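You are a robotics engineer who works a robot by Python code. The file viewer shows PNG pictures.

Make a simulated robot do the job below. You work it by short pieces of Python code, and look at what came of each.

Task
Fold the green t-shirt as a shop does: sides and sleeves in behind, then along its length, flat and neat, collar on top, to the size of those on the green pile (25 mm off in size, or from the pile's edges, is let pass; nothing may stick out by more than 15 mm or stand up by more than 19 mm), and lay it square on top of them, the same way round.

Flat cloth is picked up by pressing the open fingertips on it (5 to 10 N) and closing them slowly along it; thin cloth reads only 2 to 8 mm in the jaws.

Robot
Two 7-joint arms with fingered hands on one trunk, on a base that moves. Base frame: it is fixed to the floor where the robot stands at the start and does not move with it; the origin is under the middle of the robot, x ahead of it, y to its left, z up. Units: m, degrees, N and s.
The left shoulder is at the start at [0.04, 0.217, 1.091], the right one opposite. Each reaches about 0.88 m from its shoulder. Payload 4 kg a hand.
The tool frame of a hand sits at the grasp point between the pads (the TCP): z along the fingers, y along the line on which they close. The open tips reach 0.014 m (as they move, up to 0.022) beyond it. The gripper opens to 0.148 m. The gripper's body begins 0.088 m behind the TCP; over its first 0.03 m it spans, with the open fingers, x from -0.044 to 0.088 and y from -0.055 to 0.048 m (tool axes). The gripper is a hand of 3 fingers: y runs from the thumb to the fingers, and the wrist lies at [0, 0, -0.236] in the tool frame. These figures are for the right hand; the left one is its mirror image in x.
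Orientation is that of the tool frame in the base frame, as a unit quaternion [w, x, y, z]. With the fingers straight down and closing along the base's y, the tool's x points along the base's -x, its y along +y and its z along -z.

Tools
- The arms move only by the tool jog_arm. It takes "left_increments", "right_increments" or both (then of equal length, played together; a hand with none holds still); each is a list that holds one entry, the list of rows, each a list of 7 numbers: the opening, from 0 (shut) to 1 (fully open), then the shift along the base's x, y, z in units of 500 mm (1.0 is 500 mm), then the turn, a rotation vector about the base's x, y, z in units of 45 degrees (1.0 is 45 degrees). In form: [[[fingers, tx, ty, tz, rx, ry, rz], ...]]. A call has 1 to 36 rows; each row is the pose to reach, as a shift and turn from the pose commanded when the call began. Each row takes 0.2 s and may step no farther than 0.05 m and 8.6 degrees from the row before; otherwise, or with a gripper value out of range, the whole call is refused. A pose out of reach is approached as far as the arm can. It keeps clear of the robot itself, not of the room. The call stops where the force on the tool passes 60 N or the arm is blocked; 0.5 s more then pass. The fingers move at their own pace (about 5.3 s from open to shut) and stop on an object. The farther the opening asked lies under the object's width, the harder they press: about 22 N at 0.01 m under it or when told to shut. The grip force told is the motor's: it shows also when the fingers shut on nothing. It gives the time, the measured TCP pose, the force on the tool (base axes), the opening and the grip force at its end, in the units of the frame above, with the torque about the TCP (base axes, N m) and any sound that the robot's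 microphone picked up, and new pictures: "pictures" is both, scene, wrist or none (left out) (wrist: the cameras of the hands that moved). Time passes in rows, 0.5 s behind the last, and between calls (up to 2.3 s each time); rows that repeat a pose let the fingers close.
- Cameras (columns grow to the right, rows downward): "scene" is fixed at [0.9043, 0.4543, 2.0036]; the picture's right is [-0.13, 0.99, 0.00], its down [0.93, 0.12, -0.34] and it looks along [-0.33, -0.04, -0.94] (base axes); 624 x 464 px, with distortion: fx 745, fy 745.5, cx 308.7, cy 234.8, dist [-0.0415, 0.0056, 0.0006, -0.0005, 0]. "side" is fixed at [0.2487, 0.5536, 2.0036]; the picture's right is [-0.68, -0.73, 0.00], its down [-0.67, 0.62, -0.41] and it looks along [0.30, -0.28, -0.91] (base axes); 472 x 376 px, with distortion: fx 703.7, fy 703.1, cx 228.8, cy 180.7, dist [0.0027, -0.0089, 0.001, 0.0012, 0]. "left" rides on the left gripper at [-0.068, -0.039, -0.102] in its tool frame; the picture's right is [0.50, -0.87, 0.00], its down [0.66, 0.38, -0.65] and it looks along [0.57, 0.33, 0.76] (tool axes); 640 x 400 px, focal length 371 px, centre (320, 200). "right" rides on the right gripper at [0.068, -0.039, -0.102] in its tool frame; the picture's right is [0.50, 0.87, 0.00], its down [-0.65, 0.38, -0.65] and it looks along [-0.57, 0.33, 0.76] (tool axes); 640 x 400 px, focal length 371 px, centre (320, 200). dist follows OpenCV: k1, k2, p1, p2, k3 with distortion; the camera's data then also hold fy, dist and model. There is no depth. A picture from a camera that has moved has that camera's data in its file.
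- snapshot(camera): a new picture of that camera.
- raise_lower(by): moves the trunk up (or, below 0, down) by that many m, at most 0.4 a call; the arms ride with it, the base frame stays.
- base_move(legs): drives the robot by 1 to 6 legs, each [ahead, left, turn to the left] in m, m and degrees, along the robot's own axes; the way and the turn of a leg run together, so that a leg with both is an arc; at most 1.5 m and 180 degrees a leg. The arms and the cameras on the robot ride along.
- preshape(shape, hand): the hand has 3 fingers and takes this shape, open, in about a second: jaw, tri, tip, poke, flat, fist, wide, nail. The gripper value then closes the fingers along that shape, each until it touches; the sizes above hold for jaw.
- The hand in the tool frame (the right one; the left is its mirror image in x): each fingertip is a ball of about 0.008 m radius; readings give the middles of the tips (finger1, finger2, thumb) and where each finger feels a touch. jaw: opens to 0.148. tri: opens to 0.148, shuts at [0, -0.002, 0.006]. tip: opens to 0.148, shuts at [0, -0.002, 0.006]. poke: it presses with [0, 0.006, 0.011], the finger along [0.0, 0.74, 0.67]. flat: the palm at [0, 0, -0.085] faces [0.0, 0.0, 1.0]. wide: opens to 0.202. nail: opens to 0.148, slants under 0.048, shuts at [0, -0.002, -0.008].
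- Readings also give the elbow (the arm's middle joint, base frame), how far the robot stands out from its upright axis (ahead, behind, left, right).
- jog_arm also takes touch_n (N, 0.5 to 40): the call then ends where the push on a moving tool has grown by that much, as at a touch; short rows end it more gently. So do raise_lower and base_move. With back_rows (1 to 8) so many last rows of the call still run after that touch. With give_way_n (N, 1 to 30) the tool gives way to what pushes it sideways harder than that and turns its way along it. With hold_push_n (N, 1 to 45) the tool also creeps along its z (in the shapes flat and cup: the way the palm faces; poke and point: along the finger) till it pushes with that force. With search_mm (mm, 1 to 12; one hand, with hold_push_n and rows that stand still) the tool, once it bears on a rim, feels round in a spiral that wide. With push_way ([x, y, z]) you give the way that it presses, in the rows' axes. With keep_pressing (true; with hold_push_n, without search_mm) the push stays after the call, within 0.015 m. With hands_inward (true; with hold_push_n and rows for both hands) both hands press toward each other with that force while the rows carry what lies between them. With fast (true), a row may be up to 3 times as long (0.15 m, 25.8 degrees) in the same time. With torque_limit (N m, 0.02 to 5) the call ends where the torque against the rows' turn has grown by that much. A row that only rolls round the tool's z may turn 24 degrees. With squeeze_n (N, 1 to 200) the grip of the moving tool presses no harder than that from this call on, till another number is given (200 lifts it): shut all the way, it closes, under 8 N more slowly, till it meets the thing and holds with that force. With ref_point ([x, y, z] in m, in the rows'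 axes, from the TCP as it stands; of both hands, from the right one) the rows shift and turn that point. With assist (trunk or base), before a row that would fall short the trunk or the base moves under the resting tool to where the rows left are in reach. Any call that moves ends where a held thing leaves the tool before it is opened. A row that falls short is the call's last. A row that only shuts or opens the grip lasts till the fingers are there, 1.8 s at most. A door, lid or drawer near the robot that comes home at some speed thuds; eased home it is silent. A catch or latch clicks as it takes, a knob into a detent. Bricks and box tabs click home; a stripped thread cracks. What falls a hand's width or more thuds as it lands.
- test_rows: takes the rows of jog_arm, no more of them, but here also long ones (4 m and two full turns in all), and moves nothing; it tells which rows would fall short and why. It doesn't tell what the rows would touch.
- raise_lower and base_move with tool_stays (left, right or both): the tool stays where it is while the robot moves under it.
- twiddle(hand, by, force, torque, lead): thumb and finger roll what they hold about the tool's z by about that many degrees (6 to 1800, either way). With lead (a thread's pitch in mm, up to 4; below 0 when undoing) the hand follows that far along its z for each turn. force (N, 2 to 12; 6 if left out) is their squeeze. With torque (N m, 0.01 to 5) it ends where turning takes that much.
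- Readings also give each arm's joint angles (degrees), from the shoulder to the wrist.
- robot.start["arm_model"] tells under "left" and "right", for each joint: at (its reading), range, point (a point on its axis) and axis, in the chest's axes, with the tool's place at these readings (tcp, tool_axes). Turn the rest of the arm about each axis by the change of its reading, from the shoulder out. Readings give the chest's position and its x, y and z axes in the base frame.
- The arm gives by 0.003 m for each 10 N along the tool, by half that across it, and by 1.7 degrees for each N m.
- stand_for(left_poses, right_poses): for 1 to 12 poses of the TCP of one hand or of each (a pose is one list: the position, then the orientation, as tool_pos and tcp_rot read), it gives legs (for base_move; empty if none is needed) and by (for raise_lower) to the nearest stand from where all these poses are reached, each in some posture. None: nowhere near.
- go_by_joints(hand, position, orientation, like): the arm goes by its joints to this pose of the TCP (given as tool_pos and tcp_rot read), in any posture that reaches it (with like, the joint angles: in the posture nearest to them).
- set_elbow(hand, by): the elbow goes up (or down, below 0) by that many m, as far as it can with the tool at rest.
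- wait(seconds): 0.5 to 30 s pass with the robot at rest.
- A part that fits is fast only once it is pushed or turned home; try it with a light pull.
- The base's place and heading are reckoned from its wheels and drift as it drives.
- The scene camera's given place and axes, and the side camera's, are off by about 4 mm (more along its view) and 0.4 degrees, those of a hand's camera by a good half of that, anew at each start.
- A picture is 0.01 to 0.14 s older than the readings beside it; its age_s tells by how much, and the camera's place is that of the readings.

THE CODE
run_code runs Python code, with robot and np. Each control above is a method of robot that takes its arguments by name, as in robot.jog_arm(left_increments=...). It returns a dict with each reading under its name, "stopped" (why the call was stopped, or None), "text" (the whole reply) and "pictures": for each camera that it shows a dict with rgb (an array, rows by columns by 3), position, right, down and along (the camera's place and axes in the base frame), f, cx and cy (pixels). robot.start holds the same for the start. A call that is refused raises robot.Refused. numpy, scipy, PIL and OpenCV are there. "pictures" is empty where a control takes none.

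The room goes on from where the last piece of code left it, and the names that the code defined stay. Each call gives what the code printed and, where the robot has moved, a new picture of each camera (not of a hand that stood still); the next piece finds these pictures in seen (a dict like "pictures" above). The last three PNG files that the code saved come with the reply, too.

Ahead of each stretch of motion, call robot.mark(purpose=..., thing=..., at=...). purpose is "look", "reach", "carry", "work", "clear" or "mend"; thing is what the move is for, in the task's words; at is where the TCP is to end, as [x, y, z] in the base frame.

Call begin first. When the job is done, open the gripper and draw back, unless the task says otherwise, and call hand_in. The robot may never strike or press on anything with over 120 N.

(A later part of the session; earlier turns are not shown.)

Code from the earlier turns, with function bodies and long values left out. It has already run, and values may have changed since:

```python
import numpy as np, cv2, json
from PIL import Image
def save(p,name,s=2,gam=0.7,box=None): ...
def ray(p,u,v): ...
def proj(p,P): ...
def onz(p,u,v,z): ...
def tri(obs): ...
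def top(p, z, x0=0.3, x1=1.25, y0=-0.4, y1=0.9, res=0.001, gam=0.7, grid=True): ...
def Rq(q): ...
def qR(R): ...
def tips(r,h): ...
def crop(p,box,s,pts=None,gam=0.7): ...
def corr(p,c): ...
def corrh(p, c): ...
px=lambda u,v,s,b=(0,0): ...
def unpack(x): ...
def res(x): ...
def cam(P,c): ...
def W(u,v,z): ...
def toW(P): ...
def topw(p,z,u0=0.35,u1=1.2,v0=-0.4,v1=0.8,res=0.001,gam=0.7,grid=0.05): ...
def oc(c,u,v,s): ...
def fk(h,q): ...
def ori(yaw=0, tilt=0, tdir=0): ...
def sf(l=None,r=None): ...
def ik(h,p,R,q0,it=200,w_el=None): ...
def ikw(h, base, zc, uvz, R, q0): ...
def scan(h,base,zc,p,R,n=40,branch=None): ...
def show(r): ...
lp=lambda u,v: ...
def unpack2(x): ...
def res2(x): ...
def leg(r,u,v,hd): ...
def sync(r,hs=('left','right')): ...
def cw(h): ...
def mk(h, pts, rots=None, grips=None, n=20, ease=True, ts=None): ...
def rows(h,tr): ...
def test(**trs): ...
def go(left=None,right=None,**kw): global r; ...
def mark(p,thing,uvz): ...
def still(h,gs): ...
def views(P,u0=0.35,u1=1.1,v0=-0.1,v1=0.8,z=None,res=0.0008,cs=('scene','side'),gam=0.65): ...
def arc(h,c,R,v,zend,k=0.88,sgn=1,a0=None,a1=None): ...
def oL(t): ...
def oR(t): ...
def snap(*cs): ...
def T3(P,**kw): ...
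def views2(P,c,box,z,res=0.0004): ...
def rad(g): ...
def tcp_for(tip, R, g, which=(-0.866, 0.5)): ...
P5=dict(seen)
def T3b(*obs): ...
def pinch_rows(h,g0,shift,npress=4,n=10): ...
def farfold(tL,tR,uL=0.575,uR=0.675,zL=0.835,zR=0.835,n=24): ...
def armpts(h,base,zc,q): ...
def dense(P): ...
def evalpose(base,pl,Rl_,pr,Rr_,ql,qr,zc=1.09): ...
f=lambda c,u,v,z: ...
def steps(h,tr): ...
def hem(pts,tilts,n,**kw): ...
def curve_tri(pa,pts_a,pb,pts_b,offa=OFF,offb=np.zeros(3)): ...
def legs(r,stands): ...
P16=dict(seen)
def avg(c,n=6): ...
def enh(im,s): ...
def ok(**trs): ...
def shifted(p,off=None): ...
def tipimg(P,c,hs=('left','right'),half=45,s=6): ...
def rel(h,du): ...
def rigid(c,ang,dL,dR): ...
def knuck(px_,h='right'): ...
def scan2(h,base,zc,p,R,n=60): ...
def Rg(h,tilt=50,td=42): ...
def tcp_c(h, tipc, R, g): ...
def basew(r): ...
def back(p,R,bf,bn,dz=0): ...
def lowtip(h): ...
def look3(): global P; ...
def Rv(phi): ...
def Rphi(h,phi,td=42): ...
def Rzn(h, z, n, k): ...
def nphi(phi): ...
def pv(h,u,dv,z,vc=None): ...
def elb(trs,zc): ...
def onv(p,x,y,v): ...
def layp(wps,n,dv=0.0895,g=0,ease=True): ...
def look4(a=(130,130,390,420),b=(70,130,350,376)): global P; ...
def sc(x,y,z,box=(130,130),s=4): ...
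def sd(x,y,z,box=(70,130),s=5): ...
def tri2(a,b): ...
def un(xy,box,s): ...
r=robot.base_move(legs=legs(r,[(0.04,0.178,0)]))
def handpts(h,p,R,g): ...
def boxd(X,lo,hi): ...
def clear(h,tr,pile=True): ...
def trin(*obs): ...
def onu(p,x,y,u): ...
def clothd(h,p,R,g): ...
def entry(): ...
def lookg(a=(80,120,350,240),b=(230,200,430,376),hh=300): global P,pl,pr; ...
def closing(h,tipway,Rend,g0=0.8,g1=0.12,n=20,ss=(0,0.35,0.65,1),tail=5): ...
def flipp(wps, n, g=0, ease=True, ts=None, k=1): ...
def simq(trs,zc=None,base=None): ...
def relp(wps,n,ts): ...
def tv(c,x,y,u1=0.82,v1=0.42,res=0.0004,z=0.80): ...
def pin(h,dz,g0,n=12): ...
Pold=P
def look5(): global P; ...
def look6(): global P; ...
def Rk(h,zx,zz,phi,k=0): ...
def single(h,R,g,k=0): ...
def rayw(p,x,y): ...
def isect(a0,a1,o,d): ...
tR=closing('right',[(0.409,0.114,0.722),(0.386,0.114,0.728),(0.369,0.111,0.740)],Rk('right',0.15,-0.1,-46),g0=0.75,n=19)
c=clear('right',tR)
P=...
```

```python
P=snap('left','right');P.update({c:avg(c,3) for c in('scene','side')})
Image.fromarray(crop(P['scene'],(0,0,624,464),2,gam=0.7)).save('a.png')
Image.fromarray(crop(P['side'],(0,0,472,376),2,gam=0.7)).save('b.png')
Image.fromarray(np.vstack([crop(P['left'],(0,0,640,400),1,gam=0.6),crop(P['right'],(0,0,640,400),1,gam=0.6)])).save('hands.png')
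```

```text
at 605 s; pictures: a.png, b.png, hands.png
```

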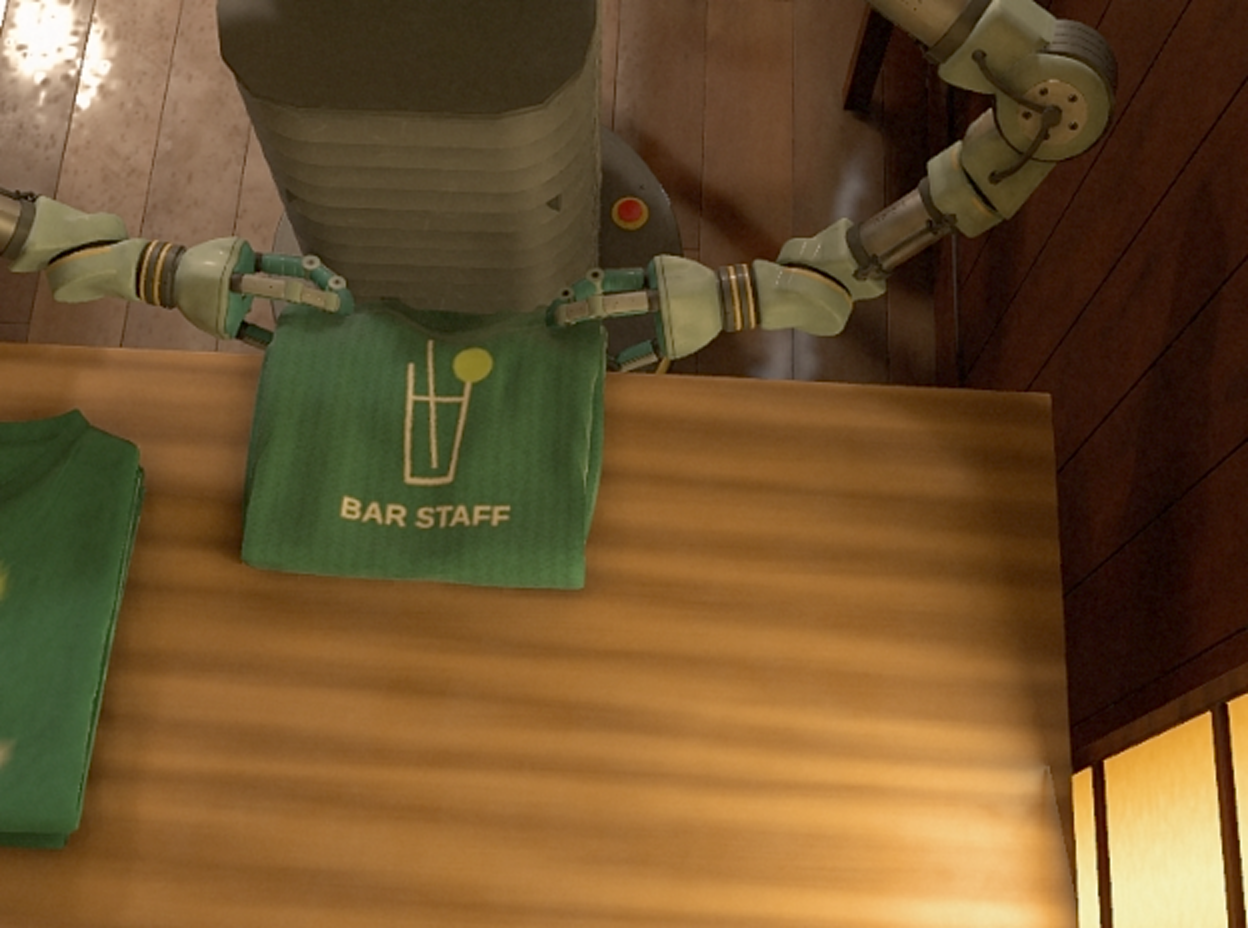

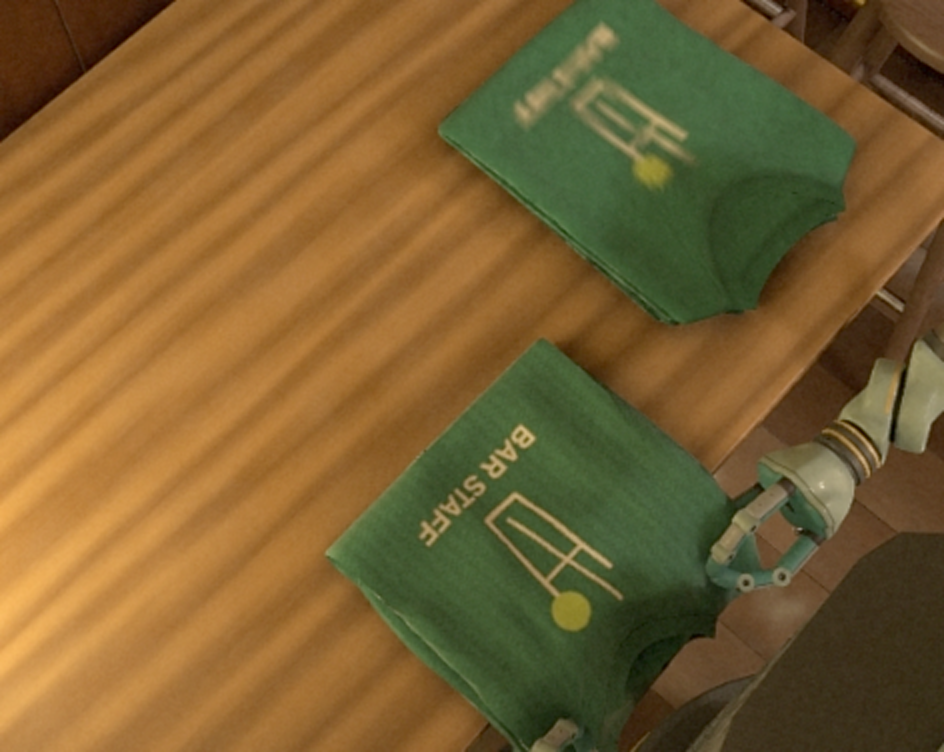

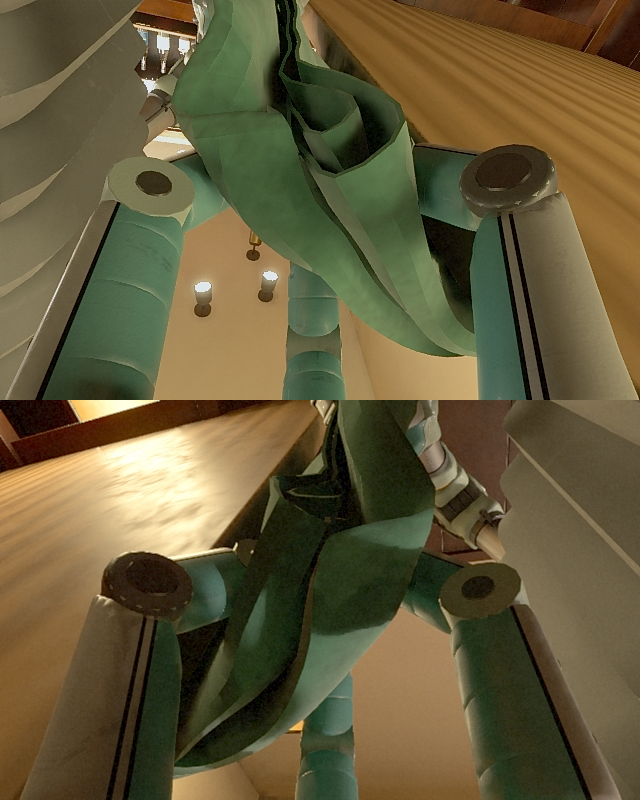

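```python
DV=0.1005
lift=flipp([(0.347,0.80,-25,0.15,-0.1,DV,0.208),(0.35,0.87,3,0.15,-0.1,DV,0.208),(0.39,0.96,33,0.15,-0.1,DV+0.001,0.208),(0.47,1.05,58,0.17,-0.08,DV+0.002,0.205),(0.56,1.12,74,0.2,-0.05,DV+0.002,0.19)],28,k=0)
print(ok(**lift),[steps(h,lift[h]) for h in lift],[clear(h,lift[h]) for h in lift])
for zc in(1.079,1.12): print(elb(lift,zc));simq(lift,zc)
# lay-down poses from the planned stand
for base in[(0.14,-0.14,0),(0.14,-0.16,0)]:
  for zc in(1.079,1.15):
    for h in('left','right'):
        q=np.array(r[h+'_joint angles'])
        for t in lift[h]: q,e,el=ikw(h,basew(r),zc,t[0],t[1],q)
        out=[]
        for (u,z,phi,zx,zz) in[(0.66,1.12,74,0.2,-0.05),(0.75,1.11,74,0.22,-0.05),(0.85,1.09,74,0.25,-0.05),(0.80,1.02,60,0.22,-0.15),(0.68,0.93,35,0.18,-0.3),(0.58,0.85,10,0.15,-0.45)]:
            q,e,el=ikw(h,np.array(base),zc,pv(h,u,DV,z,-0.174),Rk(h,zx,zz,phi),q);out.append((round(e,4),el.round(2).tolist()))
        print(base,zc,h,out,q.round())
```

```text
True [(np.float64(0.0216), np.float64(7.17)), (np.float64(0.0218), np.float64(7.2))] [(0.0241, 0, 'body'), (0.0272, 0, 'body')]
(np.float64(0.74), array([ 133.,   48., -146.,  103.,   32.,   54.,  116.]))
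left min [  67.   48. -147.  103.   20.   34.  -45.] max [ 133.   73. -127.  134.   32.   54.  116.] end [ 133.   48. -146.  103.   32.   54.  116.] err 0.0002 elbow v [0.654 0.74 ]
right min [  66.   44. -147.  104.   37.   32.  -57.] max [ 133.   60. -127.  138.   56.   54.  112.] end [ 133.   44. -147.  104.   38.   54.  112.] err 0.0002 elbow v [-0.345 -0.278]
(np.float64(0.732), array([ 128.,   48., -147.,  104.,   34.,   54.,  109.]))
left min [  61.   48. -147.  104.   20.   38.  -49.] max [ 128.   69. -126.  130.   34.   54.  109.] end [ 128.   48. -147.  104.   34.   54.  109.] err 0.0002 elbow v [0.655 0.732]
right min [  61.   44. -147.  105.   34.   36.  -59.] max [ 128.   57. -127.  134.   54.   54.  106.] end [ 128.   44. -147.  105.   39.   54.  106.] err 0.0002 elbow v [-0.335 -0.28 ]
(0.14, -0.14, 0) 1.079 left [(np.float64(0.0), [0.41, 0.31, 1.24]), (np.float64(0.0), [0.46, 0.26, 1.22]), (np.float64(0.0), [0.52, 0.19, 1.16]), (np.float64(0.0), [0.5, 0.23, 1.16]), (np.float64(0.0), [0.46, 0.3, 1.15]), (np.float64(0.0), [0.43, 0.34, 1.1])] [  99.   50. -131.  117.   19.   17.   56.]
(0.14, -0.14, 0) 1.079 right [(np.float64(0.0), [0.38, -0.62, 1.23]), (np.float64(0.0), [0.45, -0.57, 1.21]), (np.float64(0.0001), [0.52, -0.49, 1.15]), (np.float64(0.0), [0.49, -0.54, 1.16]), (np.float64(0.0001), [0.44, -0.61, 1.15]), (np.float64(0.0), [0.4, -0.65, 1.11])] [ 105.   57. -139.  113.    7.   30.   58.]
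(0.14, -0.14, 0) 1.15 left [(np.float64(0.0), [0.43, 0.31, 1.28]), (np.float64(0.0), [0.48, 0.26, 1.26]), (np.float64(0.0), [0.53, 0.18, 1.19]), (np.float64(0.0), [0.52, 0.22, 1.19]), (np.float64(0.0), [0.48, 0.29, 1.17]), (np.float64(0.0), [0.44, 0.33, 1.12])] [  87.   48. -129.  110.   25.   20.   42.]
(0.14, -0.14, 0) 1.15 right [(np.float64(0.0), [0.4, -0.63, 1.27]), (np.float64(0.0), [0.46, -0.58, 1.25]), (np.float64(0.0001), [0.52, -0.49, 1.18]), (np.float64(0.0), [0.5, -0.53, 1.18]), (np.float64(0.0), [0.45, -0.6, 1.18]), (np.float64(0.0), [0.41, -0.64, 1.14])] [  92.   54. -135.  107.   12.   31.   45.]
(0.14, -0.16, 0) 1.079 left [(np.float64(0.0), [0.4, 0.3, 1.24]), (np.float64(0.0), [0.46, 0.25, 1.22]), (np.float64(0.0), [0.52, 0.17, 1.16]), (np.float64(0.0), [0.5, 0.22, 1.16]), (np.float64(0.0), [0.45, 0.29, 1.15]), (np.float64(0.0), [0.42, 0.33, 1.11])] [ 101.   52. -134.  116.   15.   21.   56.]
(0.14, -0.16, 0) 1.079 right [(np.float64(0.0), [0.39, -0.63, 1.24]), (np.float64(0.0), [0.45, -0.58, 1.22]), (np.float64(0.0), [0.52, -0.51, 1.15]), (np.float64(0.0), [0.5, -0.55, 1.16]), (np.float64(0.0001), [0.45, -0.62, 1.15]), (np.float64(0.0), [0.41, -0.66, 1.11])] [ 104.   54. -138.  115.   12.   26.   56.]
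(0.14, -0.16, 0) 1.15 left [(np.float64(0.0), [0.42, 0.3, 1.28]), (np.float64(0.0), [0.47, 0.25, 1.26]), (np.float64(0.0), [0.53, 0.17, 1.19]), (np.float64(0.0), [0.51, 0.21, 1.19]), (np.float64(0.0), [0.47, 0.28, 1.18]), (np.float64(0.0), [0.44, 0.32, 1.13])] [  89.   50. -132.  109.   21.   23.   42.]
(0.14, -0.16, 0) 1.15 right [(np.float64(0.0), [0.41, -0.64, 1.28]), (np.float64(0.0), [0.47, -0.58, 1.25]), (np.float64(0.0001), [0.53, -0.5, 1.18]), (np.float64(0.0), [0.51, -0.54, 1.19]), (np.float64(0.0), [0.46, -0.61, 1.18]), (np.float64(0.0), [0.43, -0.65, 1.13])] [  91.   52. -135.  108.   17.   28.   43.]
at 605 s; pictures: scene, side
```

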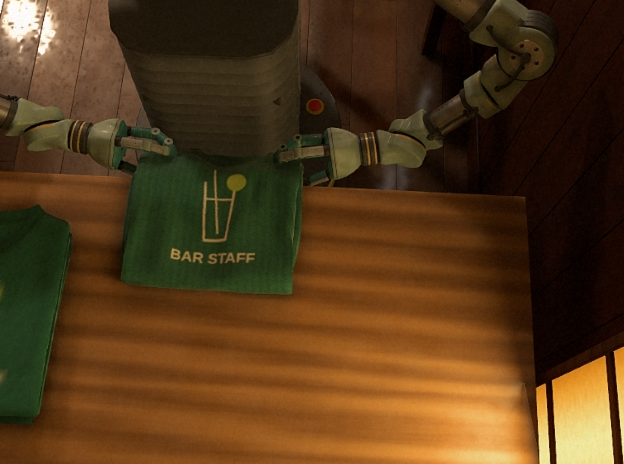

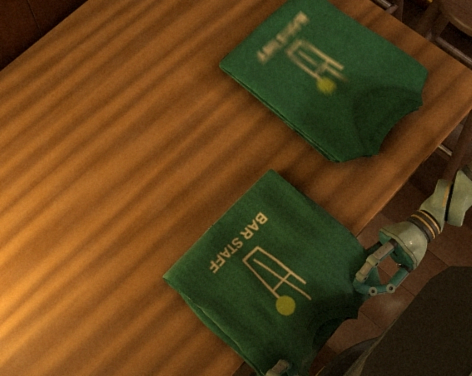

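```python
mark('carry','folded green t-shirt',(0.58,-0.174,0.85))
if ok(**lift): go(**lift)
lookg(a=(60,60,360,330),b=(130,130,430,376),hh=400)
```

```text
t 610.8 stopped None base [0.0283, 0.185, 4.6] chest z 1.0788
  left W [0.5634 0.2934 1.12  ] F [-0.5, -3.3, 0.3] w 0.0187 grip 22.0 q [ 121.   56. -124.  104.   14.   44.  136.] elbow [0.29 0.68 1.18]
     tips [[-0.0057, 0.0046, 0.0011], [0.0034, 0.005, 0.0013], [0.0005, -0.0153, 0.0038]] {}
  right W [0.5652 0.0871 1.1203] F [-3.3, -0.5, -0.1] w 0.0152 grip 22.3 q [ 122.   52. -127.  105.   22.   42.  131.] elbow [ 0.3  -0.31  1.19]
     tips [[0.0067, 0.0055, 0.0022], [-0.0039, 0.0053, 0.0022], [-0.0005, -0.0132, 0.004]] {}
at 612 s; pictures: scene, right, left, side, hands.png, b.png, a.png
```

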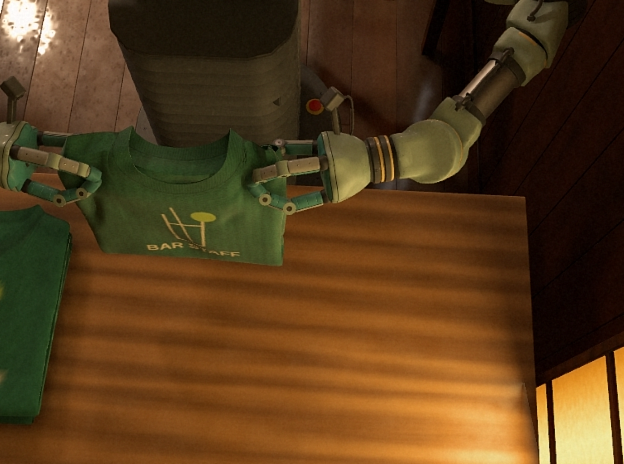

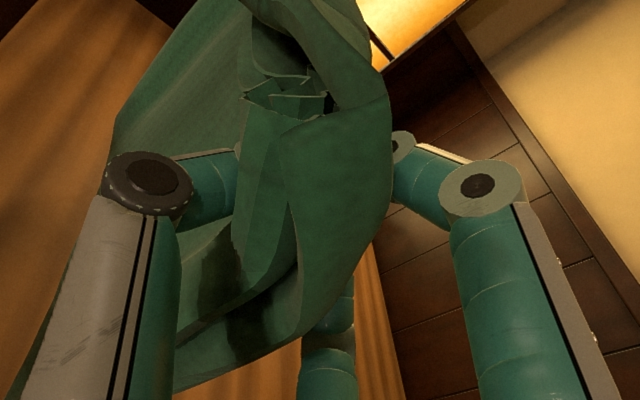

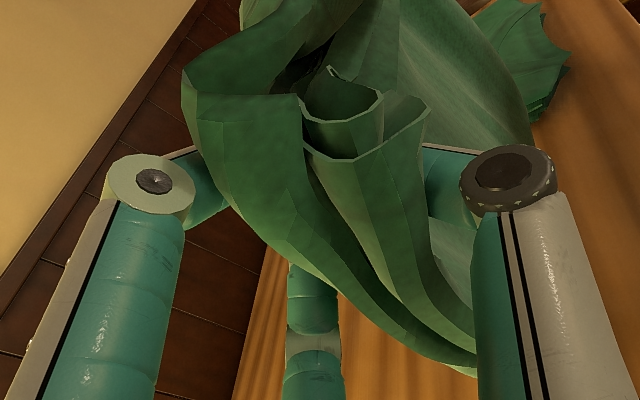

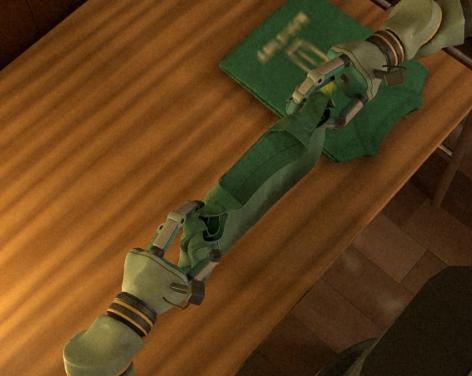

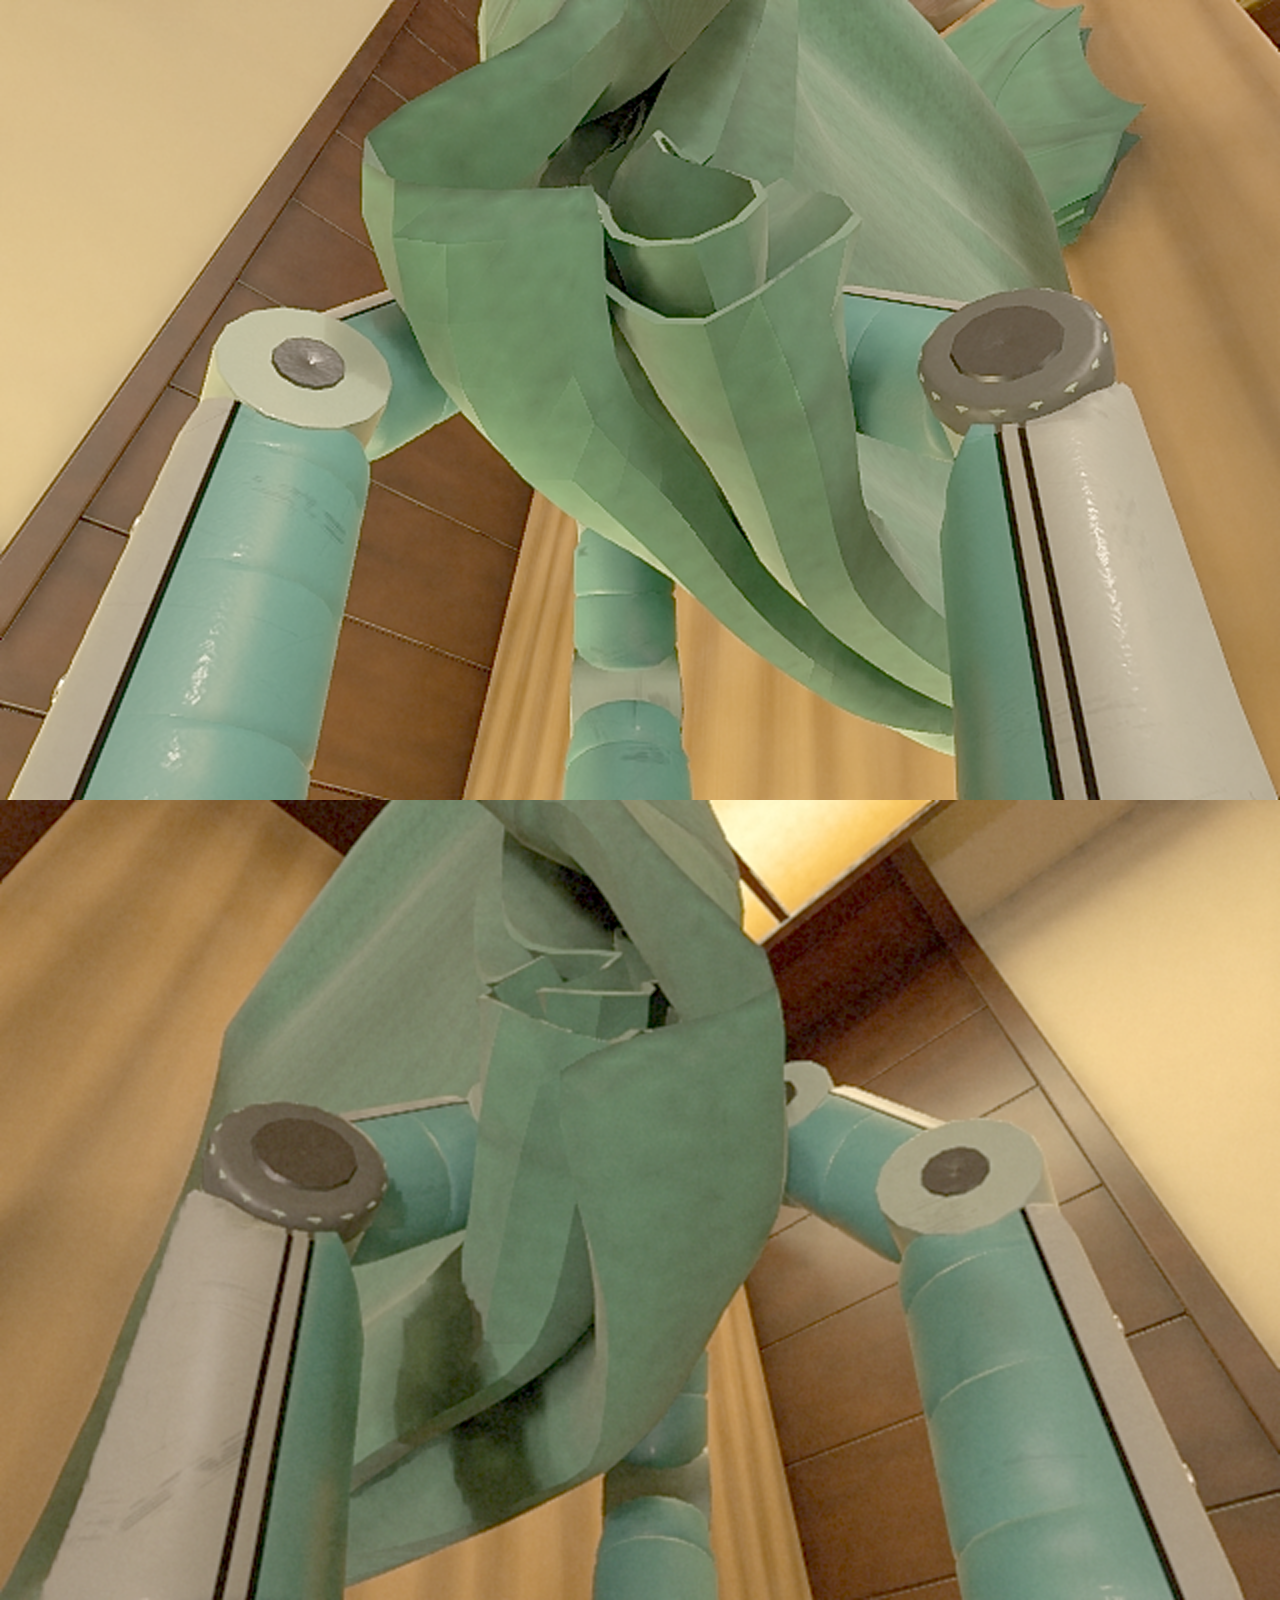

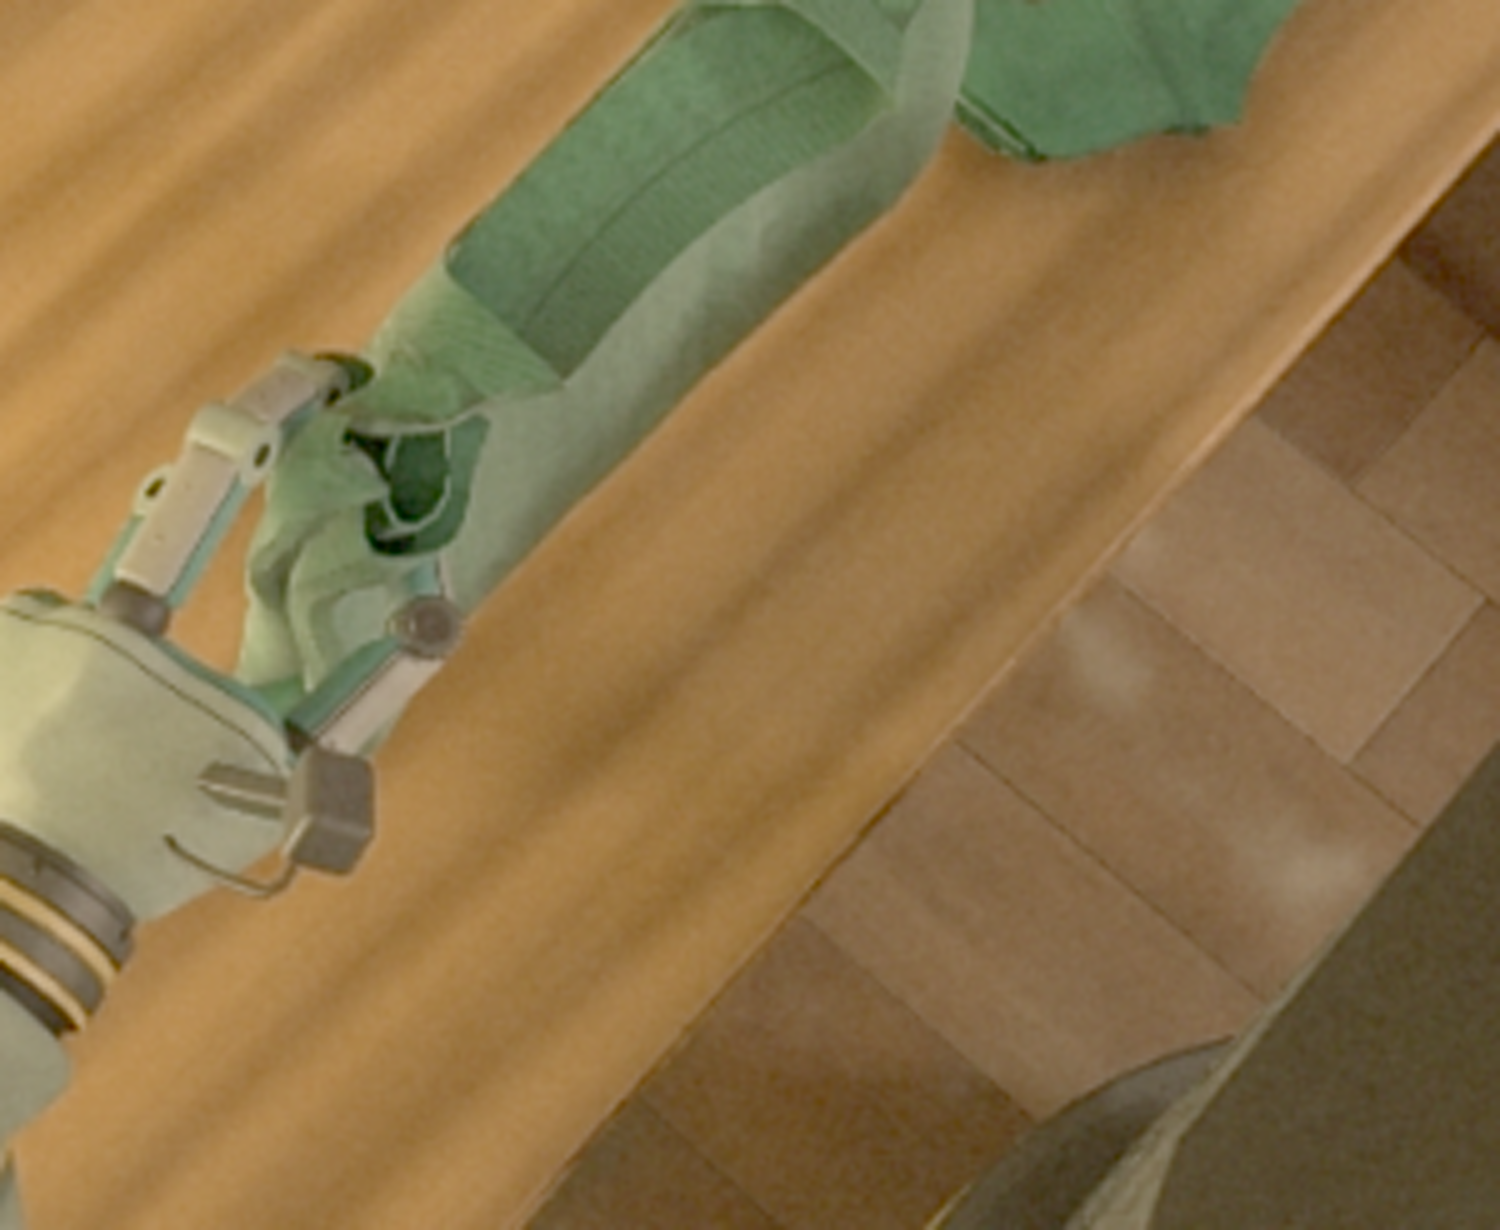

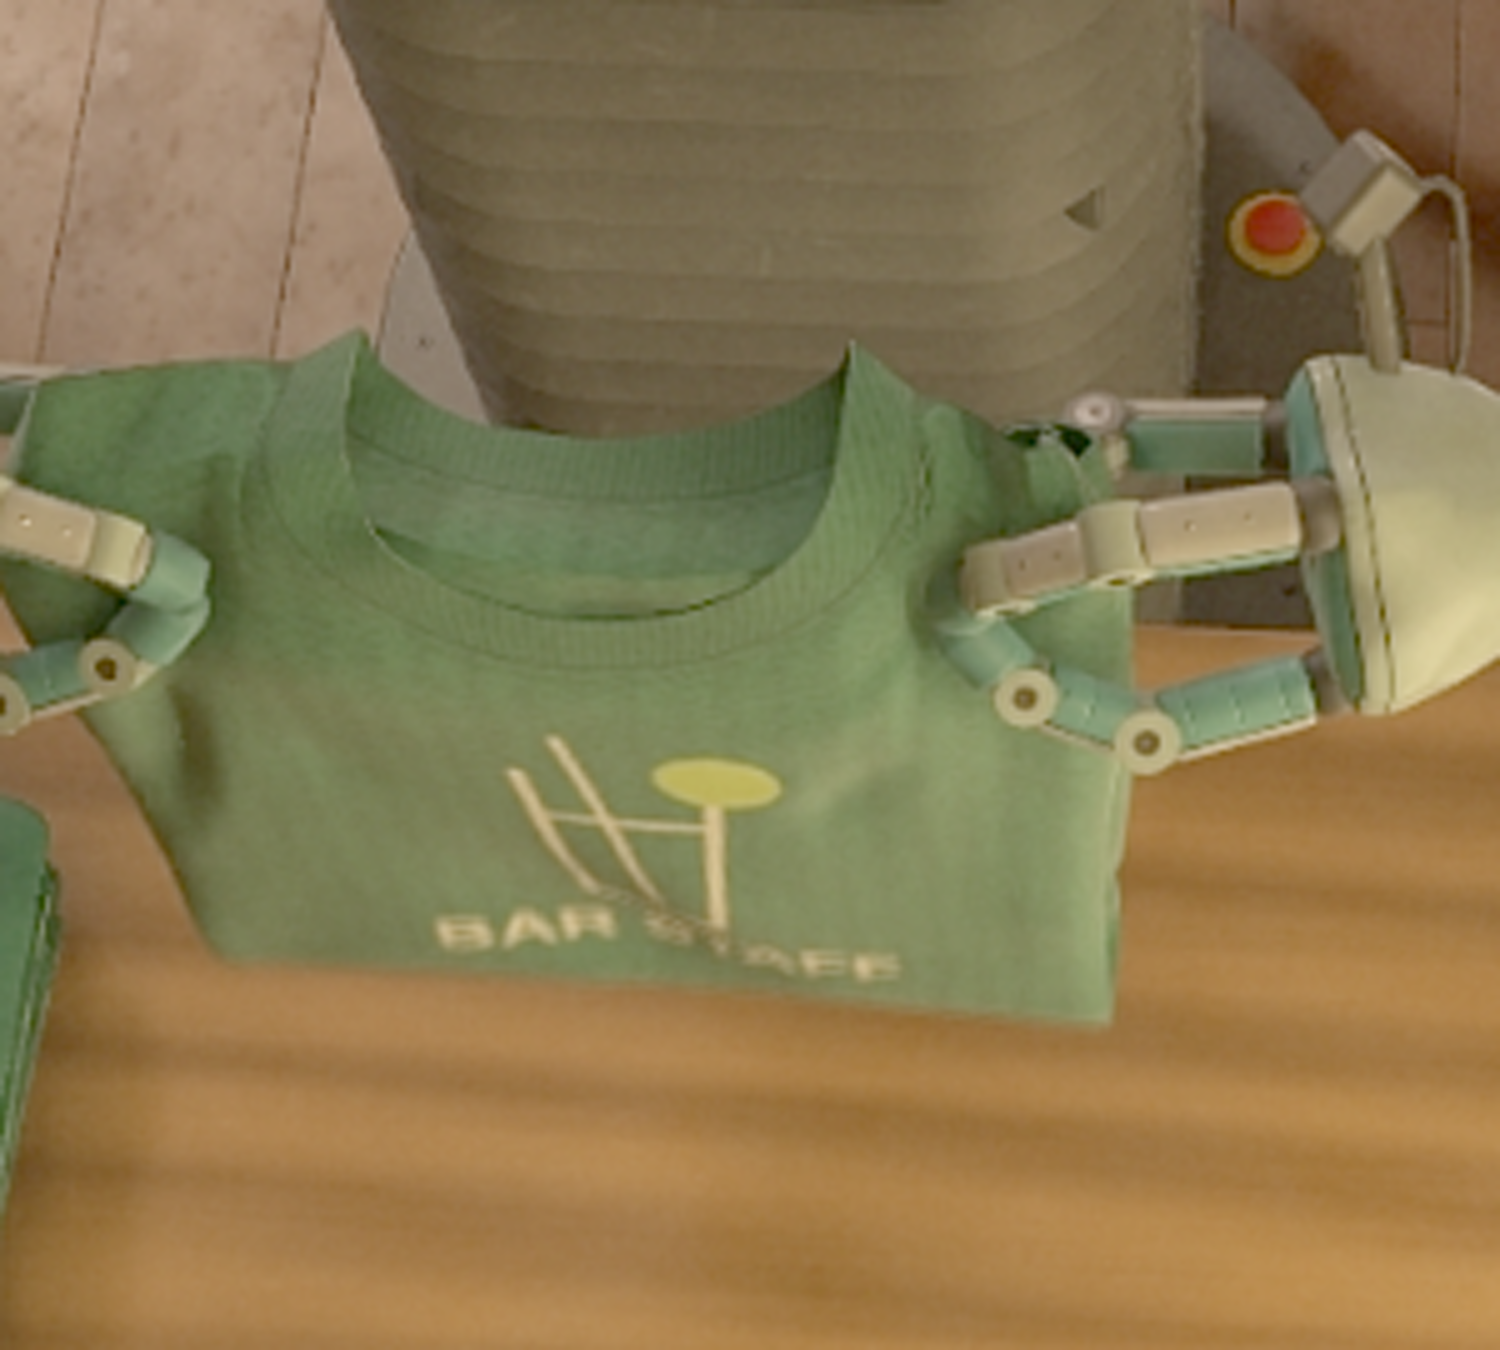

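```python
for z in(0.845,0.855,0.865): print(z,sc(222,960,z,(60,60),5),sc(1110,1022,z,(60,60),5))
print(trin((cam(P,'scene'),un((222,960),(60,60),5)),(cam(P,'side'),un((900,203),(130,130),5))))
print('neck L',trin((cam(P,'scene'),un((853,340),(60,60),5)),(cam(P,'side'),un((565,380),(130,130),5))))
print('neck R',trin((cam(P,'scene'),un((361,330),(60,60),5)),(cam(P,'side'),un((893,105),(130,130),5))))
print(basew(r),legs(r,[(0.14,-0.155,0)]))
print(robot.start['arm_model']['left'])
```

```text
0.845 [0.5753 0.0382 0.845 ] [0.5817 0.3287 0.845 ]
0.855 [0.5784 0.0412 0.855 ] [0.5848 0.3291 0.855 ]
0.865 [0.5816 0.0441 0.865 ] [0.5879 0.3295 0.865 ]
(array([0.5583, 0.018 , 0.798 ]), np.float64(0.0065))
neck L (array([0.5076, 0.2672, 1.1697]), np.float64(0.0002))
neck R (array([0.501 , 0.1398, 1.1492]), np.float64(0.0009))
[ 0.0398  0.1819 -0.25  ] [[0.10089499835484102, -0.3367258577845614, 0.25]]
{'at': [101.65, -2.61, 60.16, 114.35, 7.29, 145.6, 92.25], 'range': [[-66.0, 170.0], [-23.0, 147.0], [-147.0, 147.0], [2.0, 144.0], [-164.0, 164.0], [-164.0, 164.0], [-172.0, 172.0]], 'point': [[0.0352, 0.145, 0.0012], [0.0352, 0.2152, 0.0013], [0.1423, 0.2102, 0.0238], [0.3903, 0.2245, 0.0914], [0.3753, 0.3058, 0.1358], [0.2881, 0.4583, 0.2051], [0.2885, 0.4585, 0.1501]], 'axis': [[0.0, -1.0, -0.0013], [-0.2062, -0.0012, 0.9785], [-0.9775, 0.0458, -0.2059], [-0.201, -0.4981, 0.8435], [0.4613, -0.8077, -0.3671], [-0.0369, -0.8665, 0.4978], [-0.0075, -0.0025, 1.0]], 'slides': [False, False, False, False, False, False, False], 'tcp': [0.2899, 0.4589, -0.0305], 'tool_axes': [[-1.0, -0.001, -0.0075], [-0.001, 1.0, 0.0025], [0.0075, 0.0025, -1.0]]}
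at 612 s; pictures: none, as the robot has not moved
```

```python
mark('carry','folded green t-shirt',(0.58,-0.172,0.85))
r=robot.base_move(legs=legs(r,[(0.135,-0.155,0)]));show(r);sync(r)
print(basew(r),cw('left'),cw('right'))
lookg(a=(0,100,200,440),b=(180,0,472,200),hh=400)
Image.fromarray(np.vstack([tipimg(P,'side',half=40,s=8),tipimg(P,'scene',half=40,s=8)])).save('hands.png')
```

```text
t 614.9 stopped None base [0.1543, -0.1586, 5.1] chest z 1.0788
  left W [ 0.6622 -0.0548  1.1196] F [-0.1, -3.4, 0.5] w 0.0187 grip 22.0 q [ 121.   56. -124.  104.   14.   44.  136.] elbow [0.38 0.33 1.18]
     tips [[-0.0057, 0.0046, 0.0011], [0.0034, 0.005, 0.0013], [0.0005, -0.0153, 0.0038]] {}
  right W [ 0.6631 -0.261   1.1201] F [-3.1, -0.6, -0.2] w 0.0152 grip 22.3 q [ 122.   52. -127.  105.   22.   42.  131.] elbow [ 0.4  -0.66  1.19]
     tips [[0.0067, 0.0055, 0.0022], [-0.0039, 0.0053, 0.0022], [-0.0005, -0.0132, 0.004]] {}
[ 0.1363 -0.1711  0.25  ] [ 0.6582 -0.0548  1.1196] [ 0.6591 -0.261   1.1201]
at 615 s; pictures: scene, right, left, side, b.png, a.png, hands.png
```

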